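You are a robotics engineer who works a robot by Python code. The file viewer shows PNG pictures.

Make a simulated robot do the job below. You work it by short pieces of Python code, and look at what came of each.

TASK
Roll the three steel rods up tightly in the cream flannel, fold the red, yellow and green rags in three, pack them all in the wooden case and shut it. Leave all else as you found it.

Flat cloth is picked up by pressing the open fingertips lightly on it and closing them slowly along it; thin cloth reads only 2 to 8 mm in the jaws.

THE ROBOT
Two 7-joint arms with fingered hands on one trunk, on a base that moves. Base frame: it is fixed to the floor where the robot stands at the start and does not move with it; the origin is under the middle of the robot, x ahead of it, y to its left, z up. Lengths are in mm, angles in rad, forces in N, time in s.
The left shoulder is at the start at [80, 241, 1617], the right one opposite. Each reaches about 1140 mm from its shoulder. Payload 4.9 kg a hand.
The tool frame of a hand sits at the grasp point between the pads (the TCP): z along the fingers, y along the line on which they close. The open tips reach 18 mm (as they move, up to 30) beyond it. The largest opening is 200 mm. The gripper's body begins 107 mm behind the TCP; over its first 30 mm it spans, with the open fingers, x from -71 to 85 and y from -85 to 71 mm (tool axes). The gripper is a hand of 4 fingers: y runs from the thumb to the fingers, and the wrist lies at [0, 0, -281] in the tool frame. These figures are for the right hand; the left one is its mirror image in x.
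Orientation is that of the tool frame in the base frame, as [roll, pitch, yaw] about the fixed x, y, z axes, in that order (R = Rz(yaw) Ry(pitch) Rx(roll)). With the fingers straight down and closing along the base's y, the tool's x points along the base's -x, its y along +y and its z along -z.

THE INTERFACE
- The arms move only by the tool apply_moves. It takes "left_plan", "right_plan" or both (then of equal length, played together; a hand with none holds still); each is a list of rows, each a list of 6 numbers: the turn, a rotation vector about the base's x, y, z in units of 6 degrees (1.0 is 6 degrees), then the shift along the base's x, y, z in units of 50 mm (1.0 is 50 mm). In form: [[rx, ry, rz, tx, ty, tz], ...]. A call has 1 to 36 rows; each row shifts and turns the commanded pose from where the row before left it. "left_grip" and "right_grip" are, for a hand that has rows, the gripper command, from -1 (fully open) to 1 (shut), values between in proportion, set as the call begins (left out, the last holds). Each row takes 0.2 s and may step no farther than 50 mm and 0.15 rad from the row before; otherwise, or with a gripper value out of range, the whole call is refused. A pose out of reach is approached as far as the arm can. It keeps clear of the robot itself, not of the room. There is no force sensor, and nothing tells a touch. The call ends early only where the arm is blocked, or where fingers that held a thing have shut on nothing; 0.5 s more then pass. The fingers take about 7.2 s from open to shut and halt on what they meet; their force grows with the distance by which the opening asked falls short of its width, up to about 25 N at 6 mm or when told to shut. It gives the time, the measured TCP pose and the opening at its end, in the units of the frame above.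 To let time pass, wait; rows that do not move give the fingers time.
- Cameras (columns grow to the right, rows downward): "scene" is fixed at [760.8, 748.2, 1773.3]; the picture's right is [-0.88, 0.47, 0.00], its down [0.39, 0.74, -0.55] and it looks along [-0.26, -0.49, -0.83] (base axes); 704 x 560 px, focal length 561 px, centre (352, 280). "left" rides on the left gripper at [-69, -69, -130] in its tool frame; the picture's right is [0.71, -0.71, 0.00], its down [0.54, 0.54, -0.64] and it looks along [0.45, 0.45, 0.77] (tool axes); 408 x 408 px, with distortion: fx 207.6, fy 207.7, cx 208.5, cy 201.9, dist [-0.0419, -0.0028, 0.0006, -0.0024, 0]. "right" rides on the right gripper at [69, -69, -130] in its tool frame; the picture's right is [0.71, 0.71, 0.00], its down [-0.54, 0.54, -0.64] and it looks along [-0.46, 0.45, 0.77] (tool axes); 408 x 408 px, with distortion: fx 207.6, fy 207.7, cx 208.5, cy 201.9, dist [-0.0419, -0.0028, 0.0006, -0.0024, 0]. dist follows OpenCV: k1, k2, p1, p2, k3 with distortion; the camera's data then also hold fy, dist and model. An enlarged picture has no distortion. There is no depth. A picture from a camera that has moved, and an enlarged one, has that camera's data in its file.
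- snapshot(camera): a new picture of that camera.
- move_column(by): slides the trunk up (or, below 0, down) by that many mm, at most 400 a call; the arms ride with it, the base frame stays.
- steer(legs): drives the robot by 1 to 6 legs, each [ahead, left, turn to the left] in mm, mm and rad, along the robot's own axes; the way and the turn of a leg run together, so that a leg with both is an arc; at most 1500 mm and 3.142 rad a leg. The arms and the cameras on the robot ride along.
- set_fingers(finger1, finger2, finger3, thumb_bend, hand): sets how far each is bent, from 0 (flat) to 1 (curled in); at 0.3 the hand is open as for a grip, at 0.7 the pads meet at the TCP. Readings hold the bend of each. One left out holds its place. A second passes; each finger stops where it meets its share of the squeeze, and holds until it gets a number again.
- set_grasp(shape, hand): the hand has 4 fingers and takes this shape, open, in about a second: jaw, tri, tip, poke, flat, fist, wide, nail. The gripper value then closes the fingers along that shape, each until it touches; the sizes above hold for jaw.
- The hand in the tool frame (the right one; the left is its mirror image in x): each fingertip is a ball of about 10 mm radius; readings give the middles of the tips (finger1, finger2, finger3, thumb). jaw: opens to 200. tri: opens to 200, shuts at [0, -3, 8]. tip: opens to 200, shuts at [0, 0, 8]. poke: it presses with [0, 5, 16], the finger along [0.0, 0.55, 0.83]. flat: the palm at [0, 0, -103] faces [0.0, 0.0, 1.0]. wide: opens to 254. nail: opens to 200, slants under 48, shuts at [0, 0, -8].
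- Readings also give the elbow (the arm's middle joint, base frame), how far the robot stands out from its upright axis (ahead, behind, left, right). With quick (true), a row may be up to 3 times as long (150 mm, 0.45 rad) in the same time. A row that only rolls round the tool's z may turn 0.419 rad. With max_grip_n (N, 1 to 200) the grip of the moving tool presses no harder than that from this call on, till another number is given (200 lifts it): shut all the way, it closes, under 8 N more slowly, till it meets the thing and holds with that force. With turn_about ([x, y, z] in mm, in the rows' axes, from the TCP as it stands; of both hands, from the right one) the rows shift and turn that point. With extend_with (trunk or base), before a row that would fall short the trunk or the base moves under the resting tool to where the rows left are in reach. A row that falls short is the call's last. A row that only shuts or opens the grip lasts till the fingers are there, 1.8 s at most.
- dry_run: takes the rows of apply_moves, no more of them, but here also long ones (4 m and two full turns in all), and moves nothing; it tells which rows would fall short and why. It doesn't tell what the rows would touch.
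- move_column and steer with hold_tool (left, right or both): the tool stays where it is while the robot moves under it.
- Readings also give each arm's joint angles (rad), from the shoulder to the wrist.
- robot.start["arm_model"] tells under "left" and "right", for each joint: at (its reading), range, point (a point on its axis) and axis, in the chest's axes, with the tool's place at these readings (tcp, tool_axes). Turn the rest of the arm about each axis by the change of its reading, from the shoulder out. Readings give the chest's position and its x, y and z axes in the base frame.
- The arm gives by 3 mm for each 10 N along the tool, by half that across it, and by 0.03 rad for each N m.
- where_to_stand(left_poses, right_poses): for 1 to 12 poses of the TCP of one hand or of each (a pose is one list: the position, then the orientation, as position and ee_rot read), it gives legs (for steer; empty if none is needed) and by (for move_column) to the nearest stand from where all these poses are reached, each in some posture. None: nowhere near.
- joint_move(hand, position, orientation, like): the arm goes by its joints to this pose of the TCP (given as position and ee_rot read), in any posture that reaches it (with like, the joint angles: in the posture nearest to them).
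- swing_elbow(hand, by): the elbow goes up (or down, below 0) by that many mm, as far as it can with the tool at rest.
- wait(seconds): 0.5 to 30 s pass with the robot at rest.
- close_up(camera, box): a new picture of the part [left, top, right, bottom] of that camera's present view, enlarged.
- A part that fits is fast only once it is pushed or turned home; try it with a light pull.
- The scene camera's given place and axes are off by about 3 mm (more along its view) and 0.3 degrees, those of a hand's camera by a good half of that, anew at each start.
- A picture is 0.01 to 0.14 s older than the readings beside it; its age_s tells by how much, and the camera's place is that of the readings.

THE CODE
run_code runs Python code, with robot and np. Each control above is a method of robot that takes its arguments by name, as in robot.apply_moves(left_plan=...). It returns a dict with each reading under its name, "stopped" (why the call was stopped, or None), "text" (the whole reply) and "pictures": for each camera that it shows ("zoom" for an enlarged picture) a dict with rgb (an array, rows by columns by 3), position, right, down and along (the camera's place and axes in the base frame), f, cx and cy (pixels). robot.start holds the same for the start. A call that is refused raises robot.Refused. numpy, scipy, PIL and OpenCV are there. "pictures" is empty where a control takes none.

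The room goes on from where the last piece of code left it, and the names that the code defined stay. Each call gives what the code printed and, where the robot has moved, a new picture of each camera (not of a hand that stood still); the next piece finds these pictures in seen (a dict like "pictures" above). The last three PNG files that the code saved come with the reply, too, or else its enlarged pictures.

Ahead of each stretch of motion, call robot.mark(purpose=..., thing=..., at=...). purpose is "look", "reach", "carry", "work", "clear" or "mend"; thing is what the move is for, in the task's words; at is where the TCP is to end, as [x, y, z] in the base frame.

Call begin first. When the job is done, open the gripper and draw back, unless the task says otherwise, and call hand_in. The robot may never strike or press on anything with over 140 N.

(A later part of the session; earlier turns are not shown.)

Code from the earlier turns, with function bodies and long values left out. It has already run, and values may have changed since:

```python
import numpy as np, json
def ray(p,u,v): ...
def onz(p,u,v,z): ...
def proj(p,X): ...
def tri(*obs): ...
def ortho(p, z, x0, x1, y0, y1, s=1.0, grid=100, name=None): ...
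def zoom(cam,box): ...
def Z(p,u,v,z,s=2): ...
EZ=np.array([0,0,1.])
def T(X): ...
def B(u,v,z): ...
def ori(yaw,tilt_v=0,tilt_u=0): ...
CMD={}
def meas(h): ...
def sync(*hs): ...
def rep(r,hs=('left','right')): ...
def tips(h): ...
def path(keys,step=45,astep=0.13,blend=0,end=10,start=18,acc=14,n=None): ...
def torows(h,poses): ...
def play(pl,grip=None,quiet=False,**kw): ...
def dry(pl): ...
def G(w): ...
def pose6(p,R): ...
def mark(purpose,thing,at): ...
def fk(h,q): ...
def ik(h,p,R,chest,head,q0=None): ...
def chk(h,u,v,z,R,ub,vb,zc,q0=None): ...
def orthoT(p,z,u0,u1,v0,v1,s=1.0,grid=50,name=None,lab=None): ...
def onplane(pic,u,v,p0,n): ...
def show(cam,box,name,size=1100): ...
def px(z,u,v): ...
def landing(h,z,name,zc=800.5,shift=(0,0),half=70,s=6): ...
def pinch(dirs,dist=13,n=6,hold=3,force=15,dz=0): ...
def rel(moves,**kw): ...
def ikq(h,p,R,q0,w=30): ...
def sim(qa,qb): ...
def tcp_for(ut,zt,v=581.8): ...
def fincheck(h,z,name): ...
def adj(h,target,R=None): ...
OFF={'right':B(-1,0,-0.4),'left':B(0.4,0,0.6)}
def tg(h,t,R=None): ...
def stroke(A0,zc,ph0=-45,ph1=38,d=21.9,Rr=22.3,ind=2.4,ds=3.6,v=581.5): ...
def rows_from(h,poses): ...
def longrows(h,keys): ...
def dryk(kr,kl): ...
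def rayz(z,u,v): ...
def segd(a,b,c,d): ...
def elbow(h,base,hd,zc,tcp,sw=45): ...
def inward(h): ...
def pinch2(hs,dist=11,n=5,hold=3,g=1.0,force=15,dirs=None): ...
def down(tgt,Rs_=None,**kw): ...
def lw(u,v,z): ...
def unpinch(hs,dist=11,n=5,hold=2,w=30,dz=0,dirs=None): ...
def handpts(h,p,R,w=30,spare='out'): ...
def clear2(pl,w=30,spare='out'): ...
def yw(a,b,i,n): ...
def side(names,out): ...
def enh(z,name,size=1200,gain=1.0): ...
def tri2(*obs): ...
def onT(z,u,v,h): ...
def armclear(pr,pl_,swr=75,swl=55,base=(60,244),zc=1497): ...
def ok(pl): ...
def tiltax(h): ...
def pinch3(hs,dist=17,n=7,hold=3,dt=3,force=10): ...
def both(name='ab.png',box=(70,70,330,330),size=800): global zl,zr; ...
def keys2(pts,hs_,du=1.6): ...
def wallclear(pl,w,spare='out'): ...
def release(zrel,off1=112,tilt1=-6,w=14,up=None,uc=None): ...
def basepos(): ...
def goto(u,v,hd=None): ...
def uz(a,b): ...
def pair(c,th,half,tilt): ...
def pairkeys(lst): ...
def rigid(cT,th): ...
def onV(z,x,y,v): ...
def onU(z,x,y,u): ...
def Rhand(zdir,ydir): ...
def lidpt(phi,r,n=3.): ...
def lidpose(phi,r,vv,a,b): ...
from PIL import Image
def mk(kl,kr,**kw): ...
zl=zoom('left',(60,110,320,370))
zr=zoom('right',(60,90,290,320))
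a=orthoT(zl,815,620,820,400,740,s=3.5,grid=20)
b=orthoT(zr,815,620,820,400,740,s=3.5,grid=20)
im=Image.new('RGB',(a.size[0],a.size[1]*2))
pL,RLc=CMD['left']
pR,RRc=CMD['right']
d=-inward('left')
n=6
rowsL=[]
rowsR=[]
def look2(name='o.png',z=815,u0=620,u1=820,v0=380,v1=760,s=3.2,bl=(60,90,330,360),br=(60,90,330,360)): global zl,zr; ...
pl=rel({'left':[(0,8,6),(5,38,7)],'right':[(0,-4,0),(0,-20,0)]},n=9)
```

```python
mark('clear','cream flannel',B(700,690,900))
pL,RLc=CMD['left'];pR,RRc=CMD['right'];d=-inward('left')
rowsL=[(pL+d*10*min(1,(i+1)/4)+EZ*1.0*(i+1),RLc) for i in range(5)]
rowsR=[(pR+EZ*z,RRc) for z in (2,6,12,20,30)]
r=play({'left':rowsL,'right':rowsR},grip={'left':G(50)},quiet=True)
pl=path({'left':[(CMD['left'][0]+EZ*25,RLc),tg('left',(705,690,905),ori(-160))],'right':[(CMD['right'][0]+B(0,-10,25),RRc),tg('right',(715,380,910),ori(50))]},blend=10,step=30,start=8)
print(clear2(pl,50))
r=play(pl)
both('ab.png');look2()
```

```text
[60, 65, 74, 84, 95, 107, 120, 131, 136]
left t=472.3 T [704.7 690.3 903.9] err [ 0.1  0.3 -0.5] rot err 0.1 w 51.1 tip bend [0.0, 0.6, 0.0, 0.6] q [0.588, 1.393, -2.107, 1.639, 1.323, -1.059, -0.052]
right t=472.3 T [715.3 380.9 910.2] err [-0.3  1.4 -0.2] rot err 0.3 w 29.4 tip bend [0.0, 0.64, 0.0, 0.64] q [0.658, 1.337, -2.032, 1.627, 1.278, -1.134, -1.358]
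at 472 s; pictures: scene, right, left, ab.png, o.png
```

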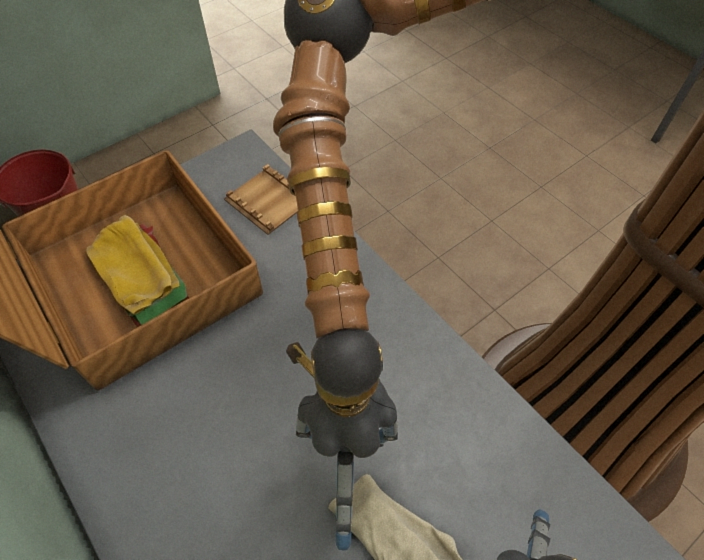

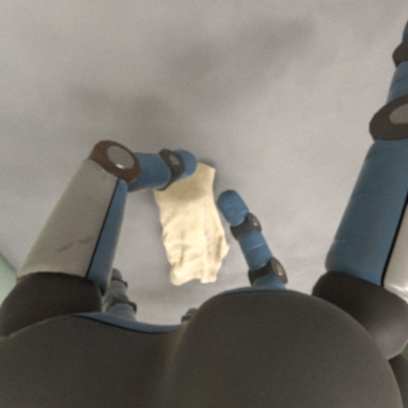

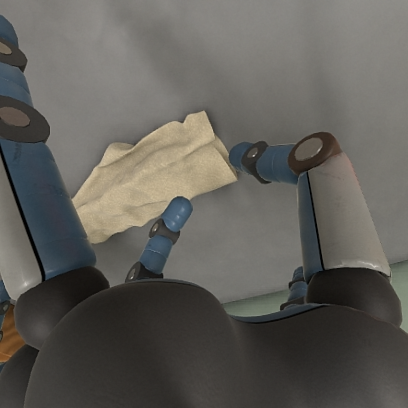

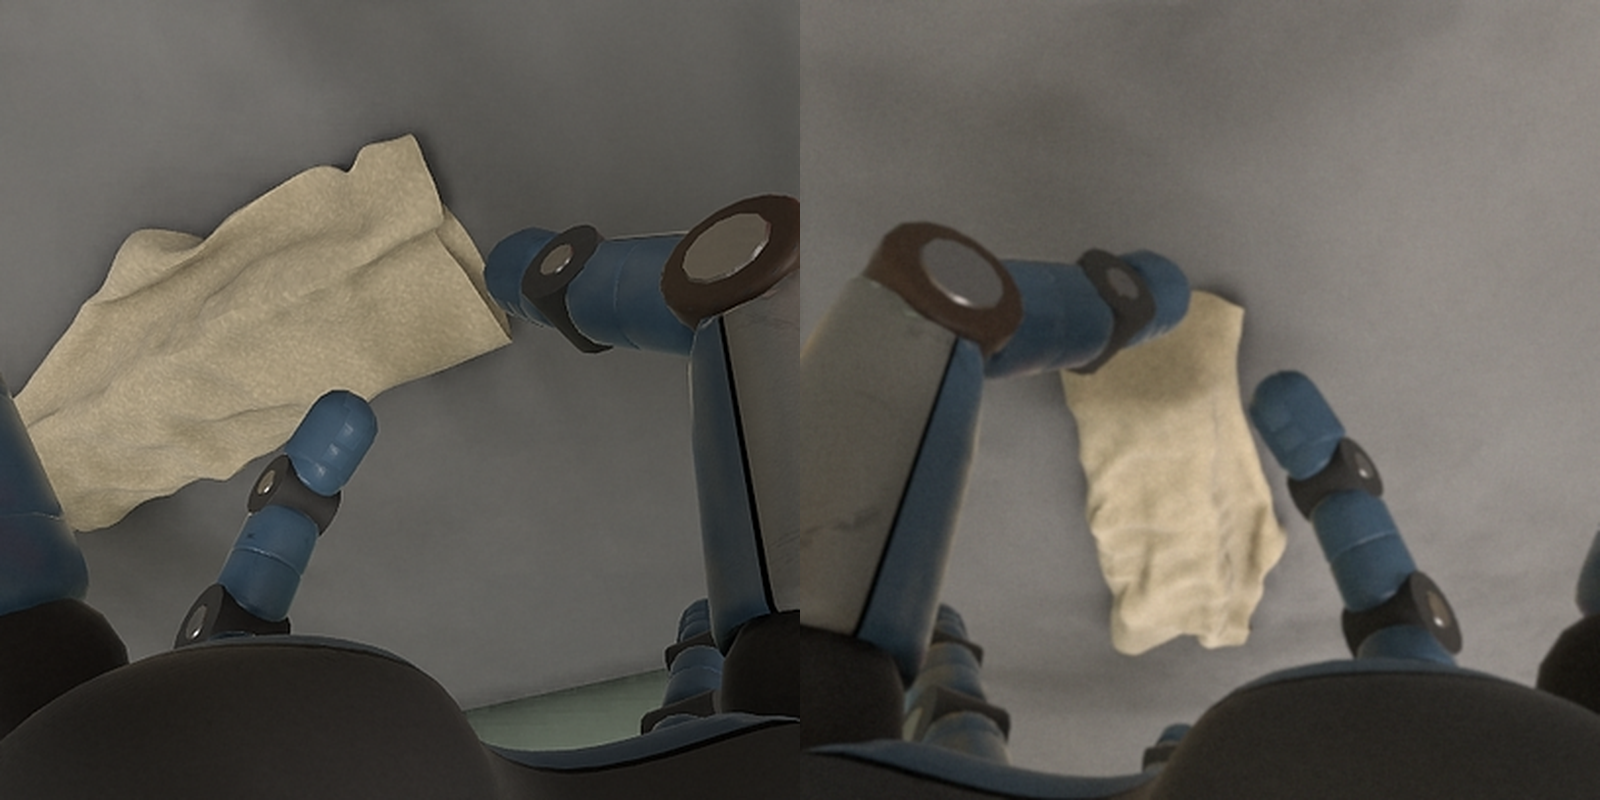

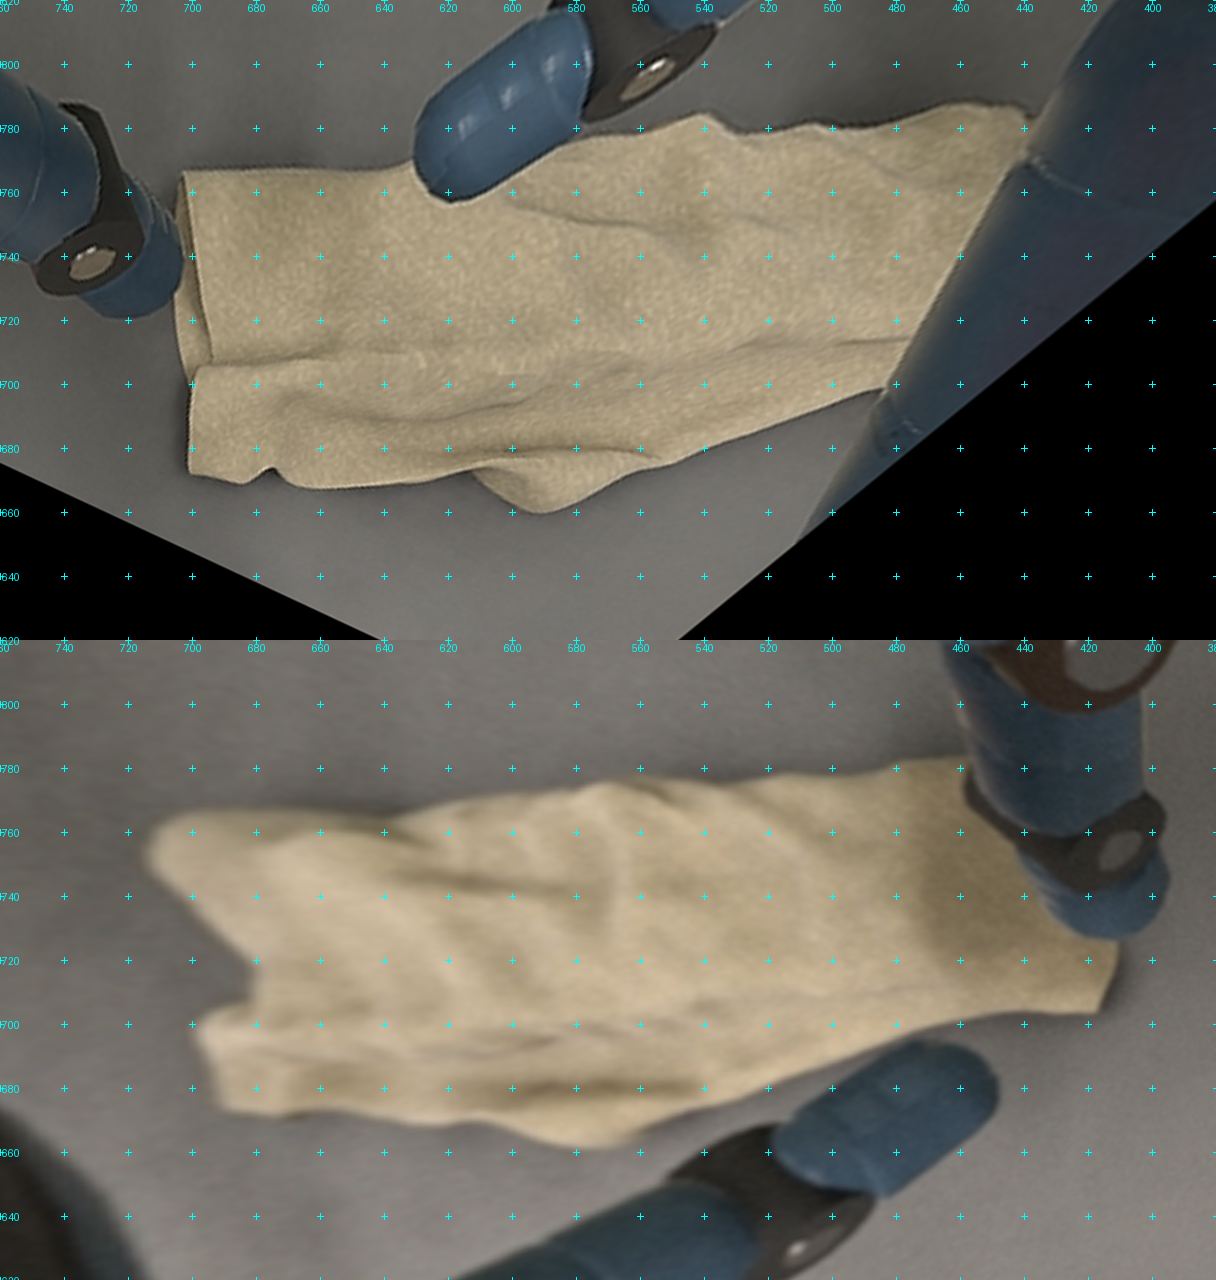

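```python
import linecache
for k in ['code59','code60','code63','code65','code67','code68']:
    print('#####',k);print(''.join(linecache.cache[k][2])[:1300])
zl=zoom('left',(60,95,250,260))
def stretch(im,lo=None,hi=None):
    a=np.array(im).astype(float);g=a.mean(2);m=(a[...,0]-a[...,2])>25
    lo=lo or np.percentile(g[m],2);hi=hi or np.percentile(g[m],99.5)
    return Image.fromarray(np.clip((a-lo*0.85)/(hi-lo*0.85)*235,0,255).astype(np.uint8))
stretch(orthoT(zl,821,640,810,400,730,s=4.2,grid=20)).save('o.png')
zs=zoom('scene',(315,460,475,560))
stretch(orthoT(zs,821,640,810,400,730,s=4.2,grid=20)).save('s.png')
```

```text
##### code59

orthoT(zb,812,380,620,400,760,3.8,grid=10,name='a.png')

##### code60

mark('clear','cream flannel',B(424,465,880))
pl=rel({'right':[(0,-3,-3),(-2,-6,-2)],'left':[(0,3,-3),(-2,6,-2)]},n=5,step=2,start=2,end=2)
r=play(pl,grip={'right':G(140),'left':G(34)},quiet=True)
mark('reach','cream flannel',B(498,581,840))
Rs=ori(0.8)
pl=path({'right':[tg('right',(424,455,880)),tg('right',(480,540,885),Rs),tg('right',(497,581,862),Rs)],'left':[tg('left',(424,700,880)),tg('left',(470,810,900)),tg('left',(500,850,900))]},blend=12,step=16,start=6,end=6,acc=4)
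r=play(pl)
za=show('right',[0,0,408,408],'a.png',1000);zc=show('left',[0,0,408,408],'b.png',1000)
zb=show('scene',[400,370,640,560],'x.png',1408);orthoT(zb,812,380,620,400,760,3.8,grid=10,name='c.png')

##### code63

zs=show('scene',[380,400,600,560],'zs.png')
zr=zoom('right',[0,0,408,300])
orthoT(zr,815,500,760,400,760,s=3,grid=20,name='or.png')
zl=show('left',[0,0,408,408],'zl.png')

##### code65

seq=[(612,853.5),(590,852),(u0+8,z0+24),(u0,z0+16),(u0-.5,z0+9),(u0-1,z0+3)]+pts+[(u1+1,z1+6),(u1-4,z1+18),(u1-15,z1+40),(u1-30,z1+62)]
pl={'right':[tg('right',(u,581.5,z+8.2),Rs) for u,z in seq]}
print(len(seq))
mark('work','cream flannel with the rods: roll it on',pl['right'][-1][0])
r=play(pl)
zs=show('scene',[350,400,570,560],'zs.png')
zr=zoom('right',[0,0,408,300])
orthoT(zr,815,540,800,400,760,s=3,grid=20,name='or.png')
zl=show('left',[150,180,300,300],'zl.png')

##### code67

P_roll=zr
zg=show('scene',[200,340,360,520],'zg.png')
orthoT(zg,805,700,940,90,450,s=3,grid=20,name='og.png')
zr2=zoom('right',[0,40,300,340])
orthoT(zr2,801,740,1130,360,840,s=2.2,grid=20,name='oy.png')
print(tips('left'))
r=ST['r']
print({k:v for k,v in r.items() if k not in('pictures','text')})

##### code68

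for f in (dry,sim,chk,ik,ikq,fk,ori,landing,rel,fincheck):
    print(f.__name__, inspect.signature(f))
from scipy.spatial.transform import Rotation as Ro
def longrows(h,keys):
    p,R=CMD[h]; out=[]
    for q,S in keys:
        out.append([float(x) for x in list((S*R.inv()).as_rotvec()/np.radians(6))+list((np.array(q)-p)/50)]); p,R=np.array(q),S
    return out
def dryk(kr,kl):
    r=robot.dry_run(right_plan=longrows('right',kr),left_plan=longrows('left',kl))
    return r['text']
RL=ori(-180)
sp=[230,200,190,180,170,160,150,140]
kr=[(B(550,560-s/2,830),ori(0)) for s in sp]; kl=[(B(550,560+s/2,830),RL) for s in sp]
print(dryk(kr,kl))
at 472 s; pictures: o.png, s.png
```

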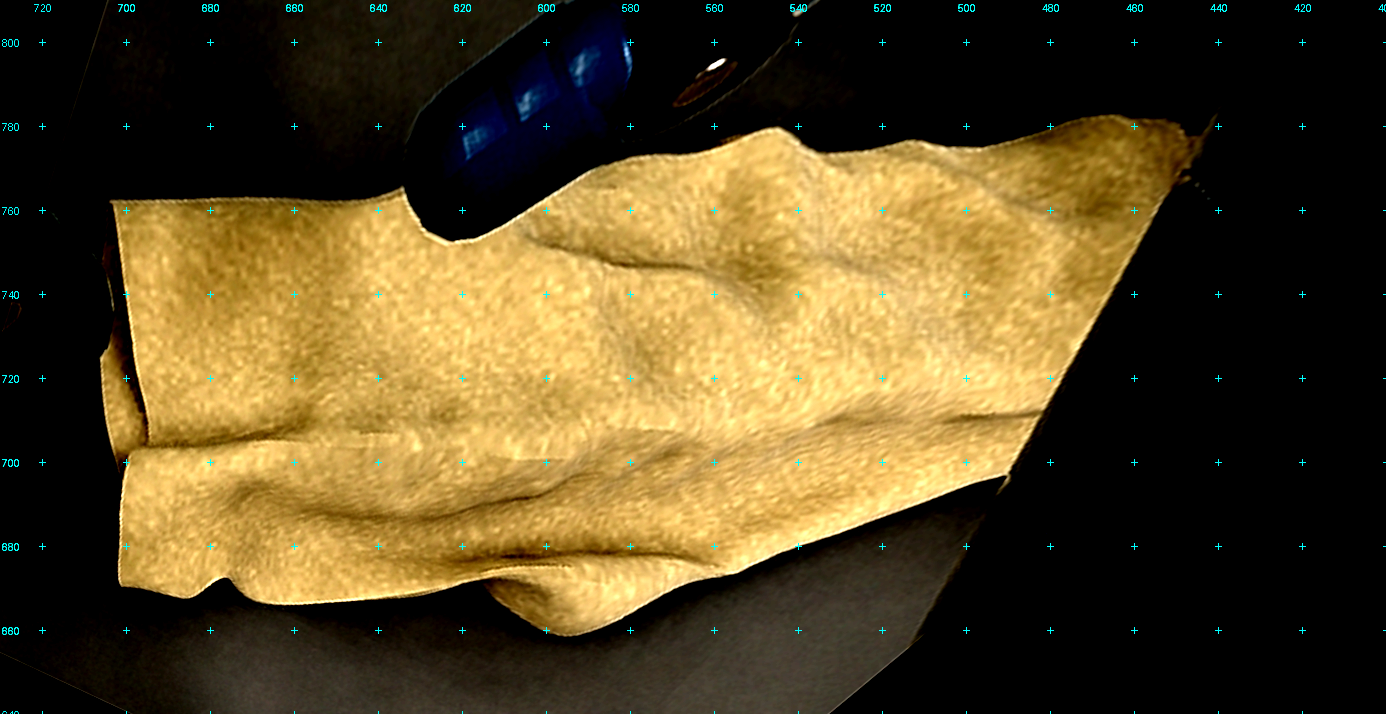

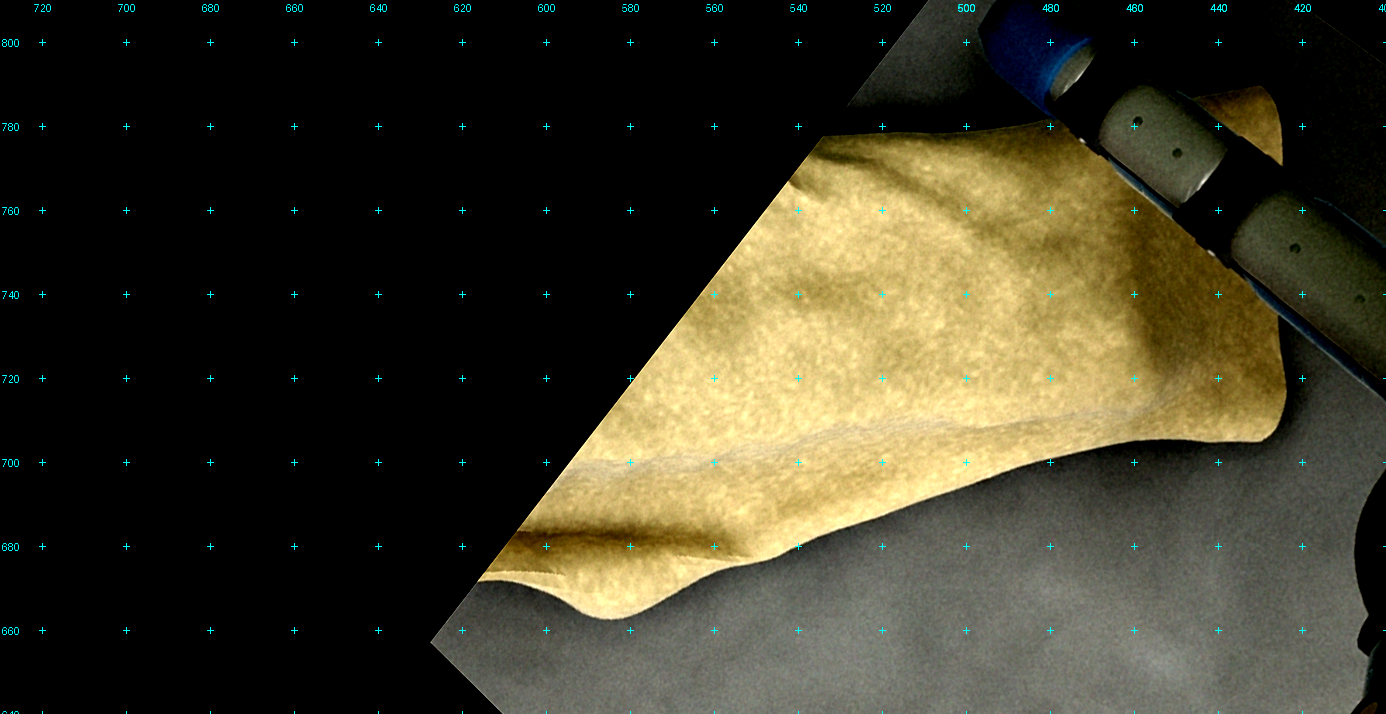

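```python
OFF['left']=np.array([0.2,0.3,0.2])
sk=np.radians(5.0);Rst=ori(-175.0)
def rp(u,z,vc=568,u0=715.2): return (u0+(u-u0)*np.cos(sk),vc+(u-u0)*np.sin(sk),z+8.2)
pts,adv=stroke(715.2,833.8,ph0=-48,ph1=42);print(len(pts),adv,pts[0],pts[-1])
u0,z0=pts[0];u1,z1=pts[-1]
pl=path({'left':[tg('left',(700,620,895),ori(-168)),tg('left',rp(u0,z0+26),Rst)],'right':[tg('right',(745,300,920),ori(46)),tg('right',(775,270,925),ori(45))]},blend=12,step=22,start=10,end=8)
print(len(pl['left']),clear2(pl,100),ok(pl))
mark('mend','cream flannel with the rods: roll it tight again',pl['left'][-1][0])
r=play(pl,grip={'left':G(100)})
print(np.round(tips('left')))
both('ab.png');look2(u0=640,u1=840)
```

```text
24 80.81273737313761 (np.float64(698.6278703918541), np.float64(824.0216125218025)) (np.float64(854.7343498949401), np.float64(825.6721296081458))
9 [129, 137, 146, 155, 163, 158, 153, 150, 149] True
left t=474.7 T [698.3 566.6 857.9] err [-0.2  0.3 -0.1] rot err 0.3 w 100.3 tip bend [0.0, 0.5, 0.0, 0.5] q [0.332, 1.295, -2.087, 1.463, 1.311, -1.047, -0.202]
right t=474.7 T [775.5 270.1 925. ] err [-0.1  0.6 -0.4] rot err 0.3 w 29.4 tip bend [0.0, 0.64, 0.0, 0.64] q [0.757, 1.36, -1.99, 1.463, 1.382, -1.133, -1.573]
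[[553. 554. 871.]
 [704. 507. 850.]
 [844. 579. 871.]
 [693. 626. 850.]]
at 475 s; pictures: scene, right, left, ab.png, o.png
```

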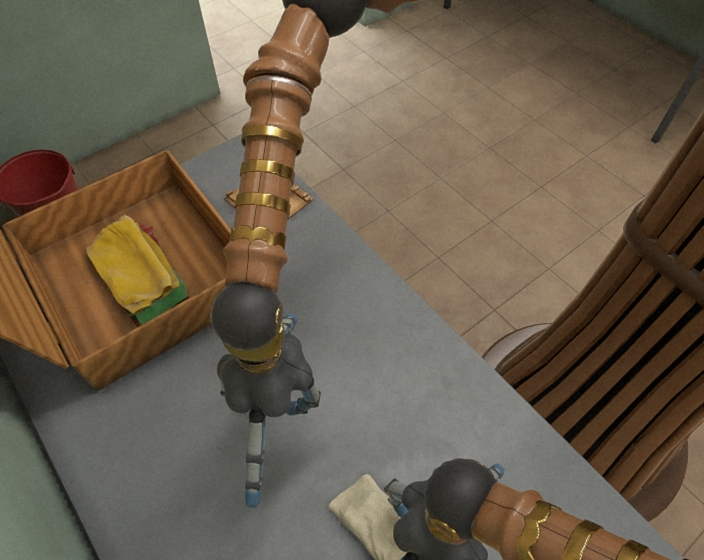

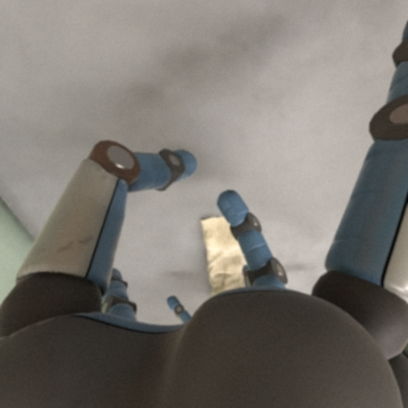

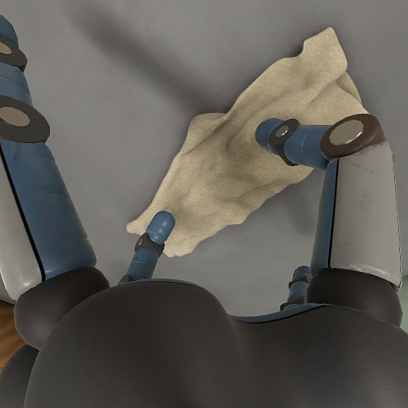

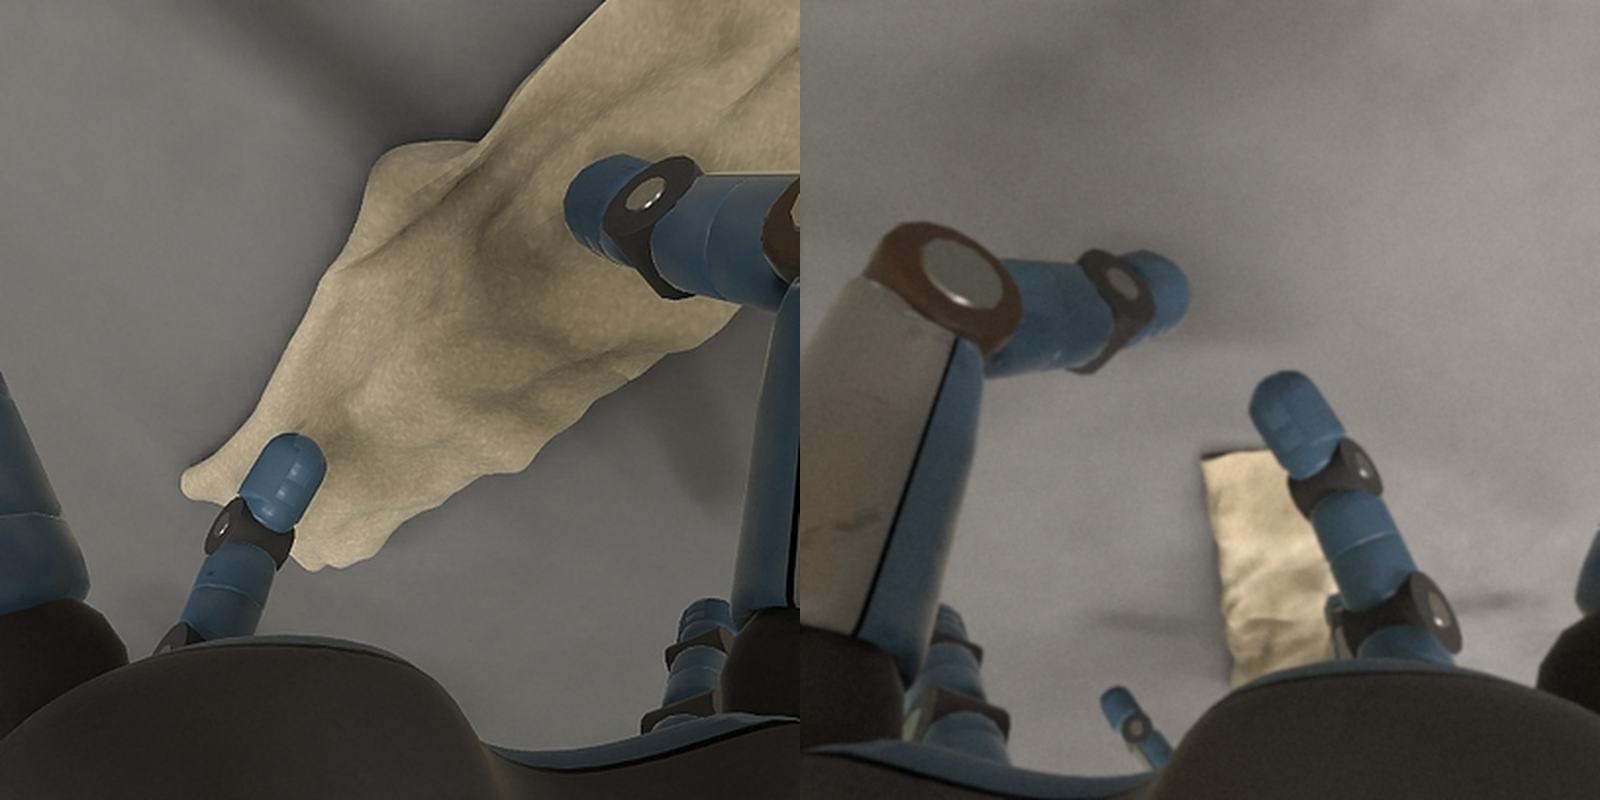

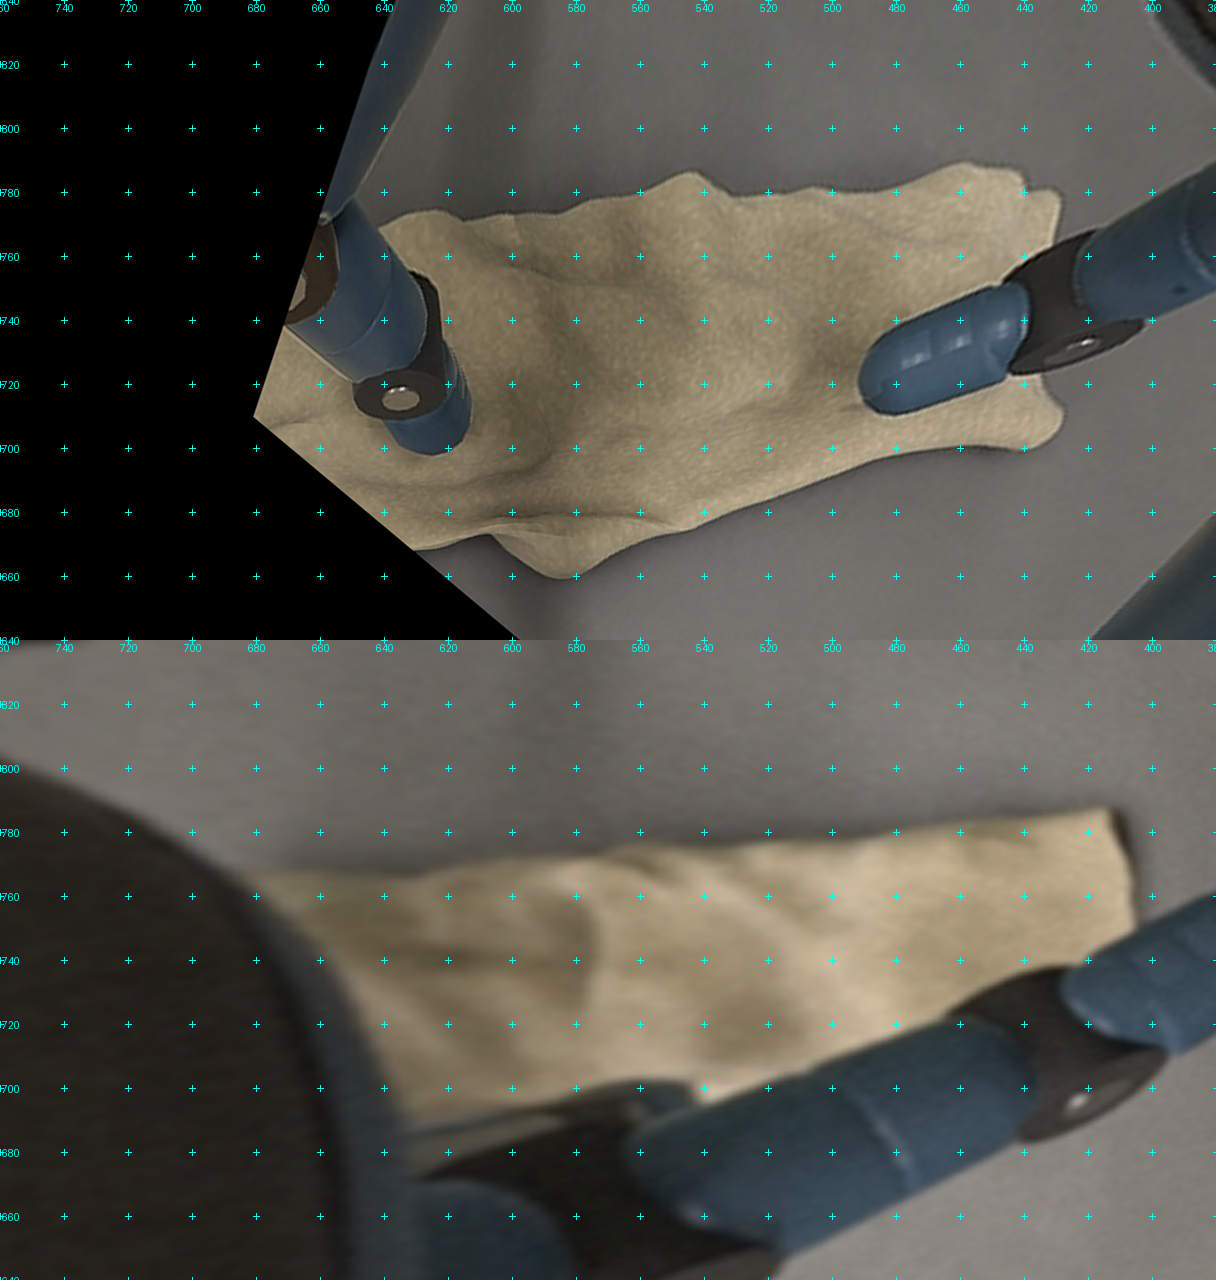

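```python
seq=[(u0,z0+16),(u0-.5,z0+9),(u0-1,z0+3)]+pts+[(u1+1,z1+6),(u1-3,z1+18),(u1-12,z1+38),(u1-24,z1+58),(u1-34,z1+70)]
pl={'left':[tg('left',rp(u,z),Rst) for u,z in seq]}
print(len(seq),ok(pl),min(clear2(pl,100)))
mark('work','cream flannel with the rods: roll it tight',pl['left'][-1][0])
r=play(pl)
both('ab.png',box=(60,40,380,360));look2(u0=680,u1=900,bl=(80,30,400,330))
```

```text
32 True 106
left t=481.6 T [820.4 577.5 904.1] err [0.3 0.5 0.4] rot err 0.2 w 100.3 tip bend [0.0, 0.5, 0.0, 0.5] q [0.243, 1.323, -1.967, 1.124, 1.497, -1.112, -0.527]
at 482 s; pictures: scene, left, ab.png, o.png
```

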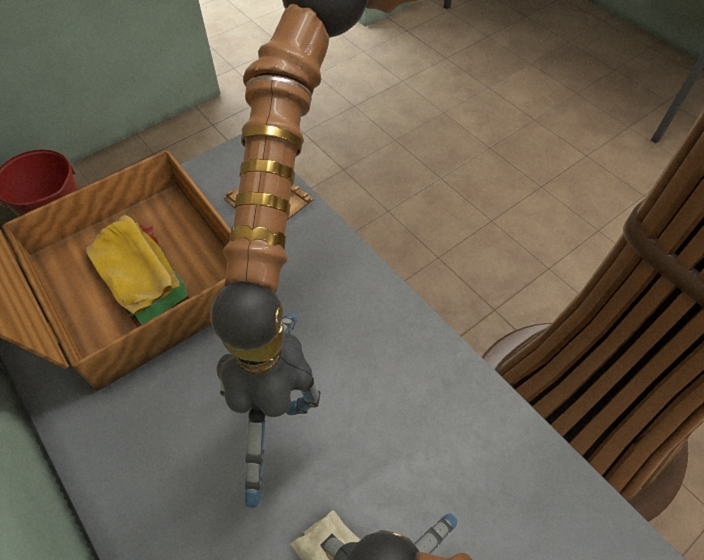

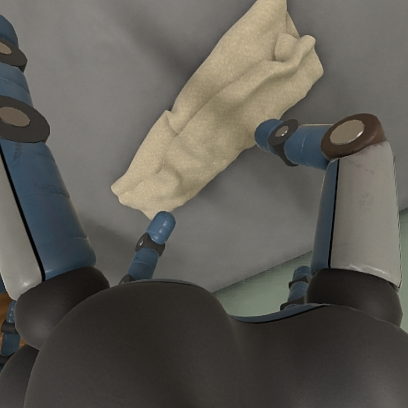

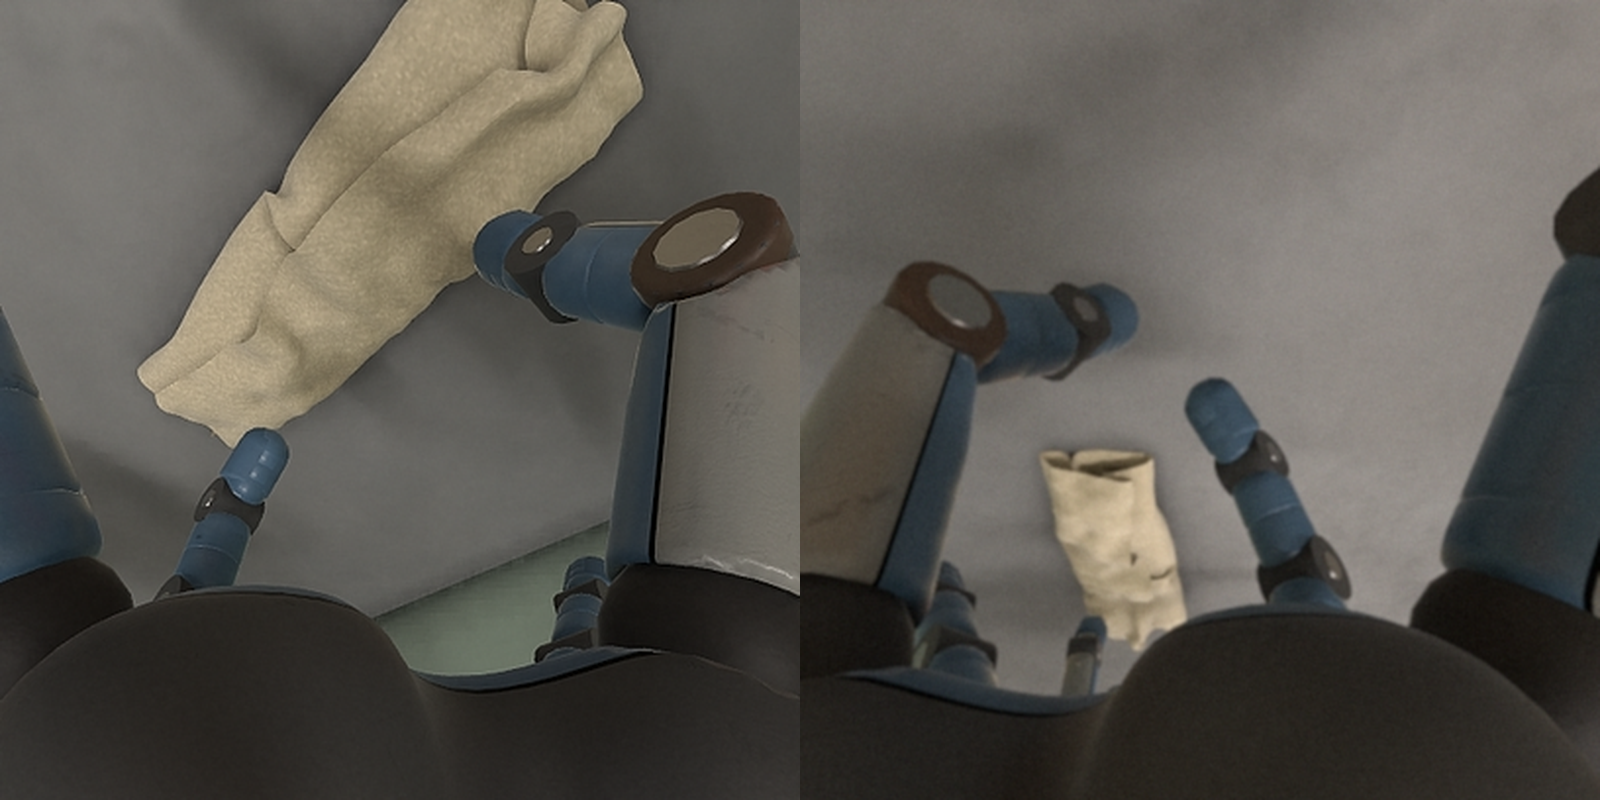

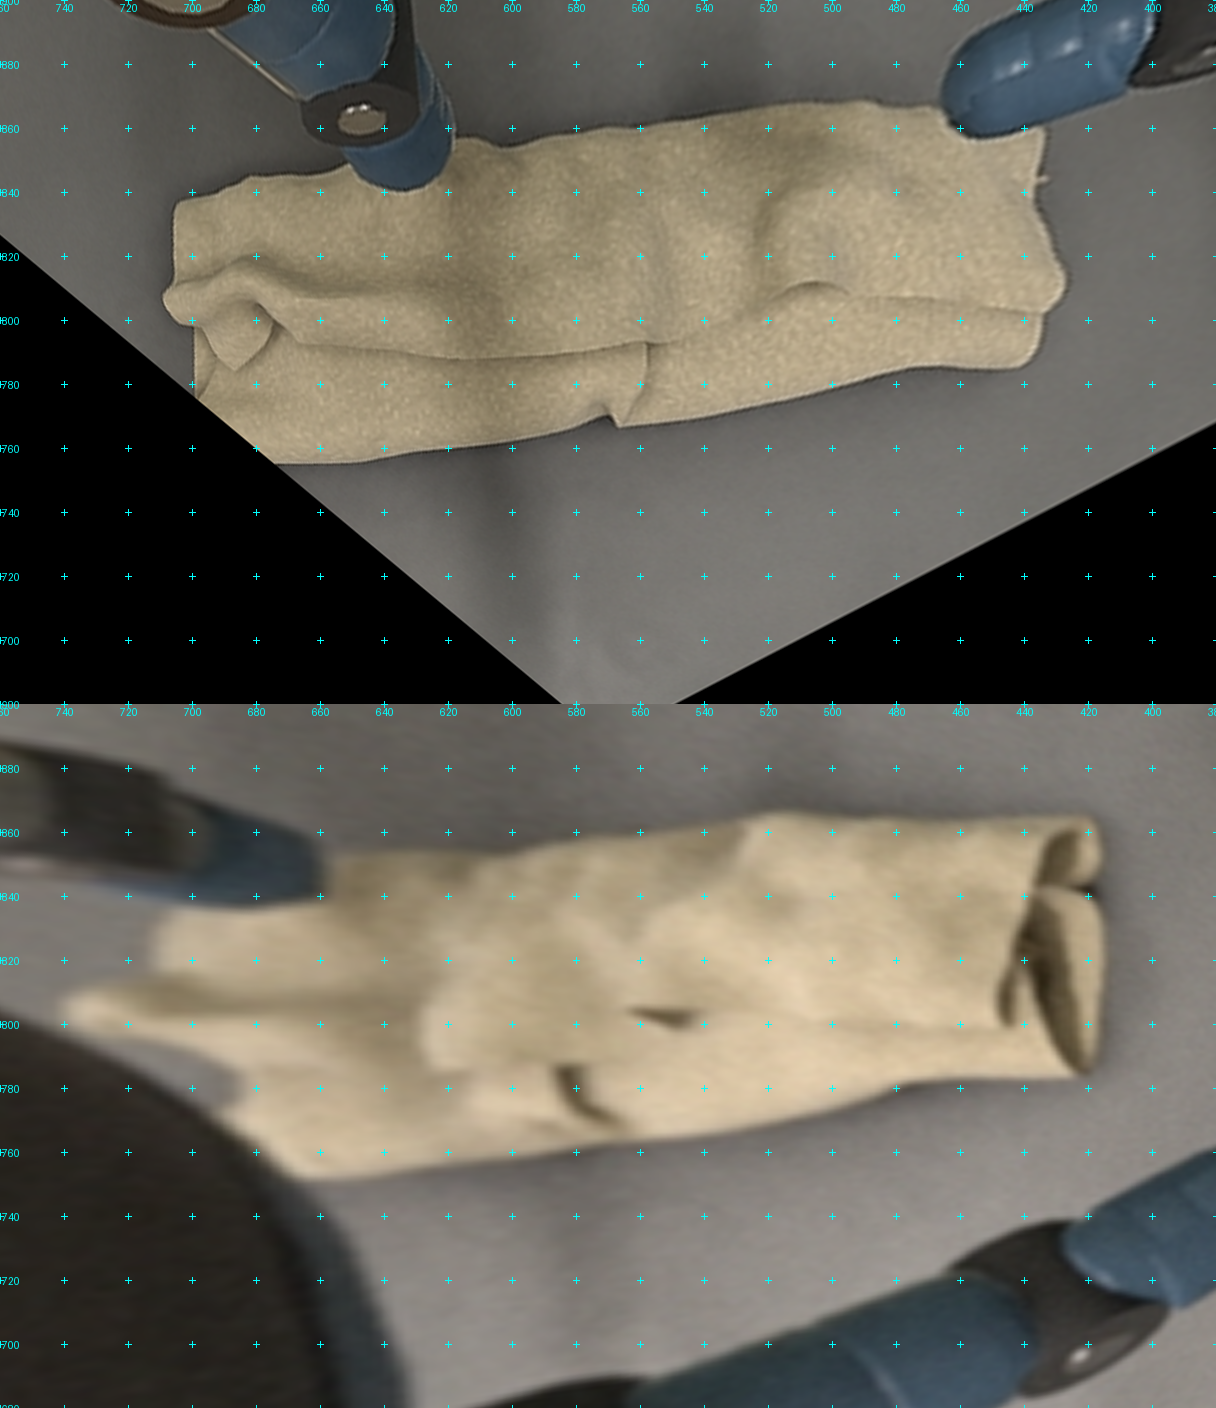

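```python
def rpf(A0,vc,skd):
    s=np.radians(skd)
    return lambda u,z:(A0+(u-A0)*np.cos(s),vc+(u-A0)*np.sin(s),z+8.2)
A0=796;rp=rpf(A0,574,6.0);Rst=ori(-174.0)
pts,adv=stroke(A0,833.8,ph0=-48,ph1=48);print(len(pts),adv,pts[0],pts[-1])
u0,z0=pts[0];u1,z1=pts[-1]
seq=[(808,886),(792,868),(u0+2,z0+27),(u0,z0+16),(u0-.5,z0+9),(u0-1,z0+3)]+pts+[(u1+4,z1+4),(u1+12,z1+10),(u1+22,z1+14)]
pl={'left':[tg('left',rp(u,z),Rst) for u,z in seq]}
print(len(seq),min(clear2(pl,100)))
print(robot.dry_run(left_plan=longrows('left',pl['left']))['text'])
```

```text
25 83.14798791230602 (np.float64(779.4278703918541), np.float64(824.0216125218025)) (np.float64(939.5201175204519), np.float64(824.0216125218025))
34 112
left hand would fall short: row 25, 26, 27, 28, 29, 30, 31, 33, 34 (row 25: the arm is stretched; short by 9.0 mm and 0.0 rad; the last pose is in reach with the trunk moved by -200.0 mm; with extend_with the robot looks for a place from which the rows are in reach)
left fingertips at the last pose, as now bent (base frame): [[704.0, 708.0, 858.0], [861.0, 691.0, 838.0], [985.0, 788.0, 859.0], [828.0, 805.0, 838.0]]
at 482 s; pictures: scene
```

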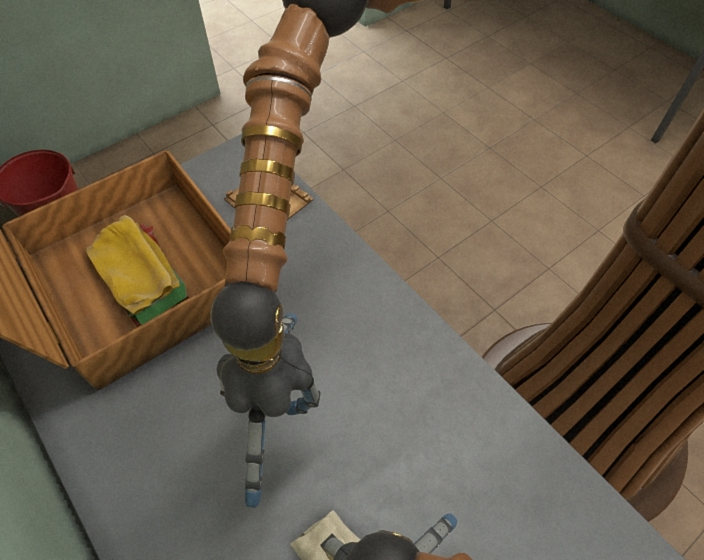

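```python
Rd=ori(-173.0)
pl=path({'left':[tg('left',(862,577,878),Rd),tg('left',(879,575,850),Rd),tg('left',(879,575,821.6),Rd)]},blend=6,step=16,start=8,end=5)
p2=[tg('left',(u,575-0.08*(879-u),821.6),ori(-173-3*(879-u)/70)) for u in (876,872,868,864,859,853,846,838,830,822,815,811,809)]
pl={'left':pl['left']+p2}
print(len(pl['left']),ok(pl))
mark('mend','cream flannel with the rods: draw it back for room to roll',pl['left'][-1][0])
r=play(pl)
both('ab.png',box=(60,0,408,348));look2(u0=640,u1=880,bl=(60,0,408,330))
```

```text
22 True
left t=486.5 T [809.2 568.8 821.3] err [ 0.5 -0.4 -0.1] rot err 0.3 w 99.0 tip bend [0.0, 0.5, 0.0, 0.5] q [0.169, 1.201, -1.983, 0.956, 1.475, -1.026, -0.599]
at 487 s; pictures: scene, left, ab.png, o.png
```

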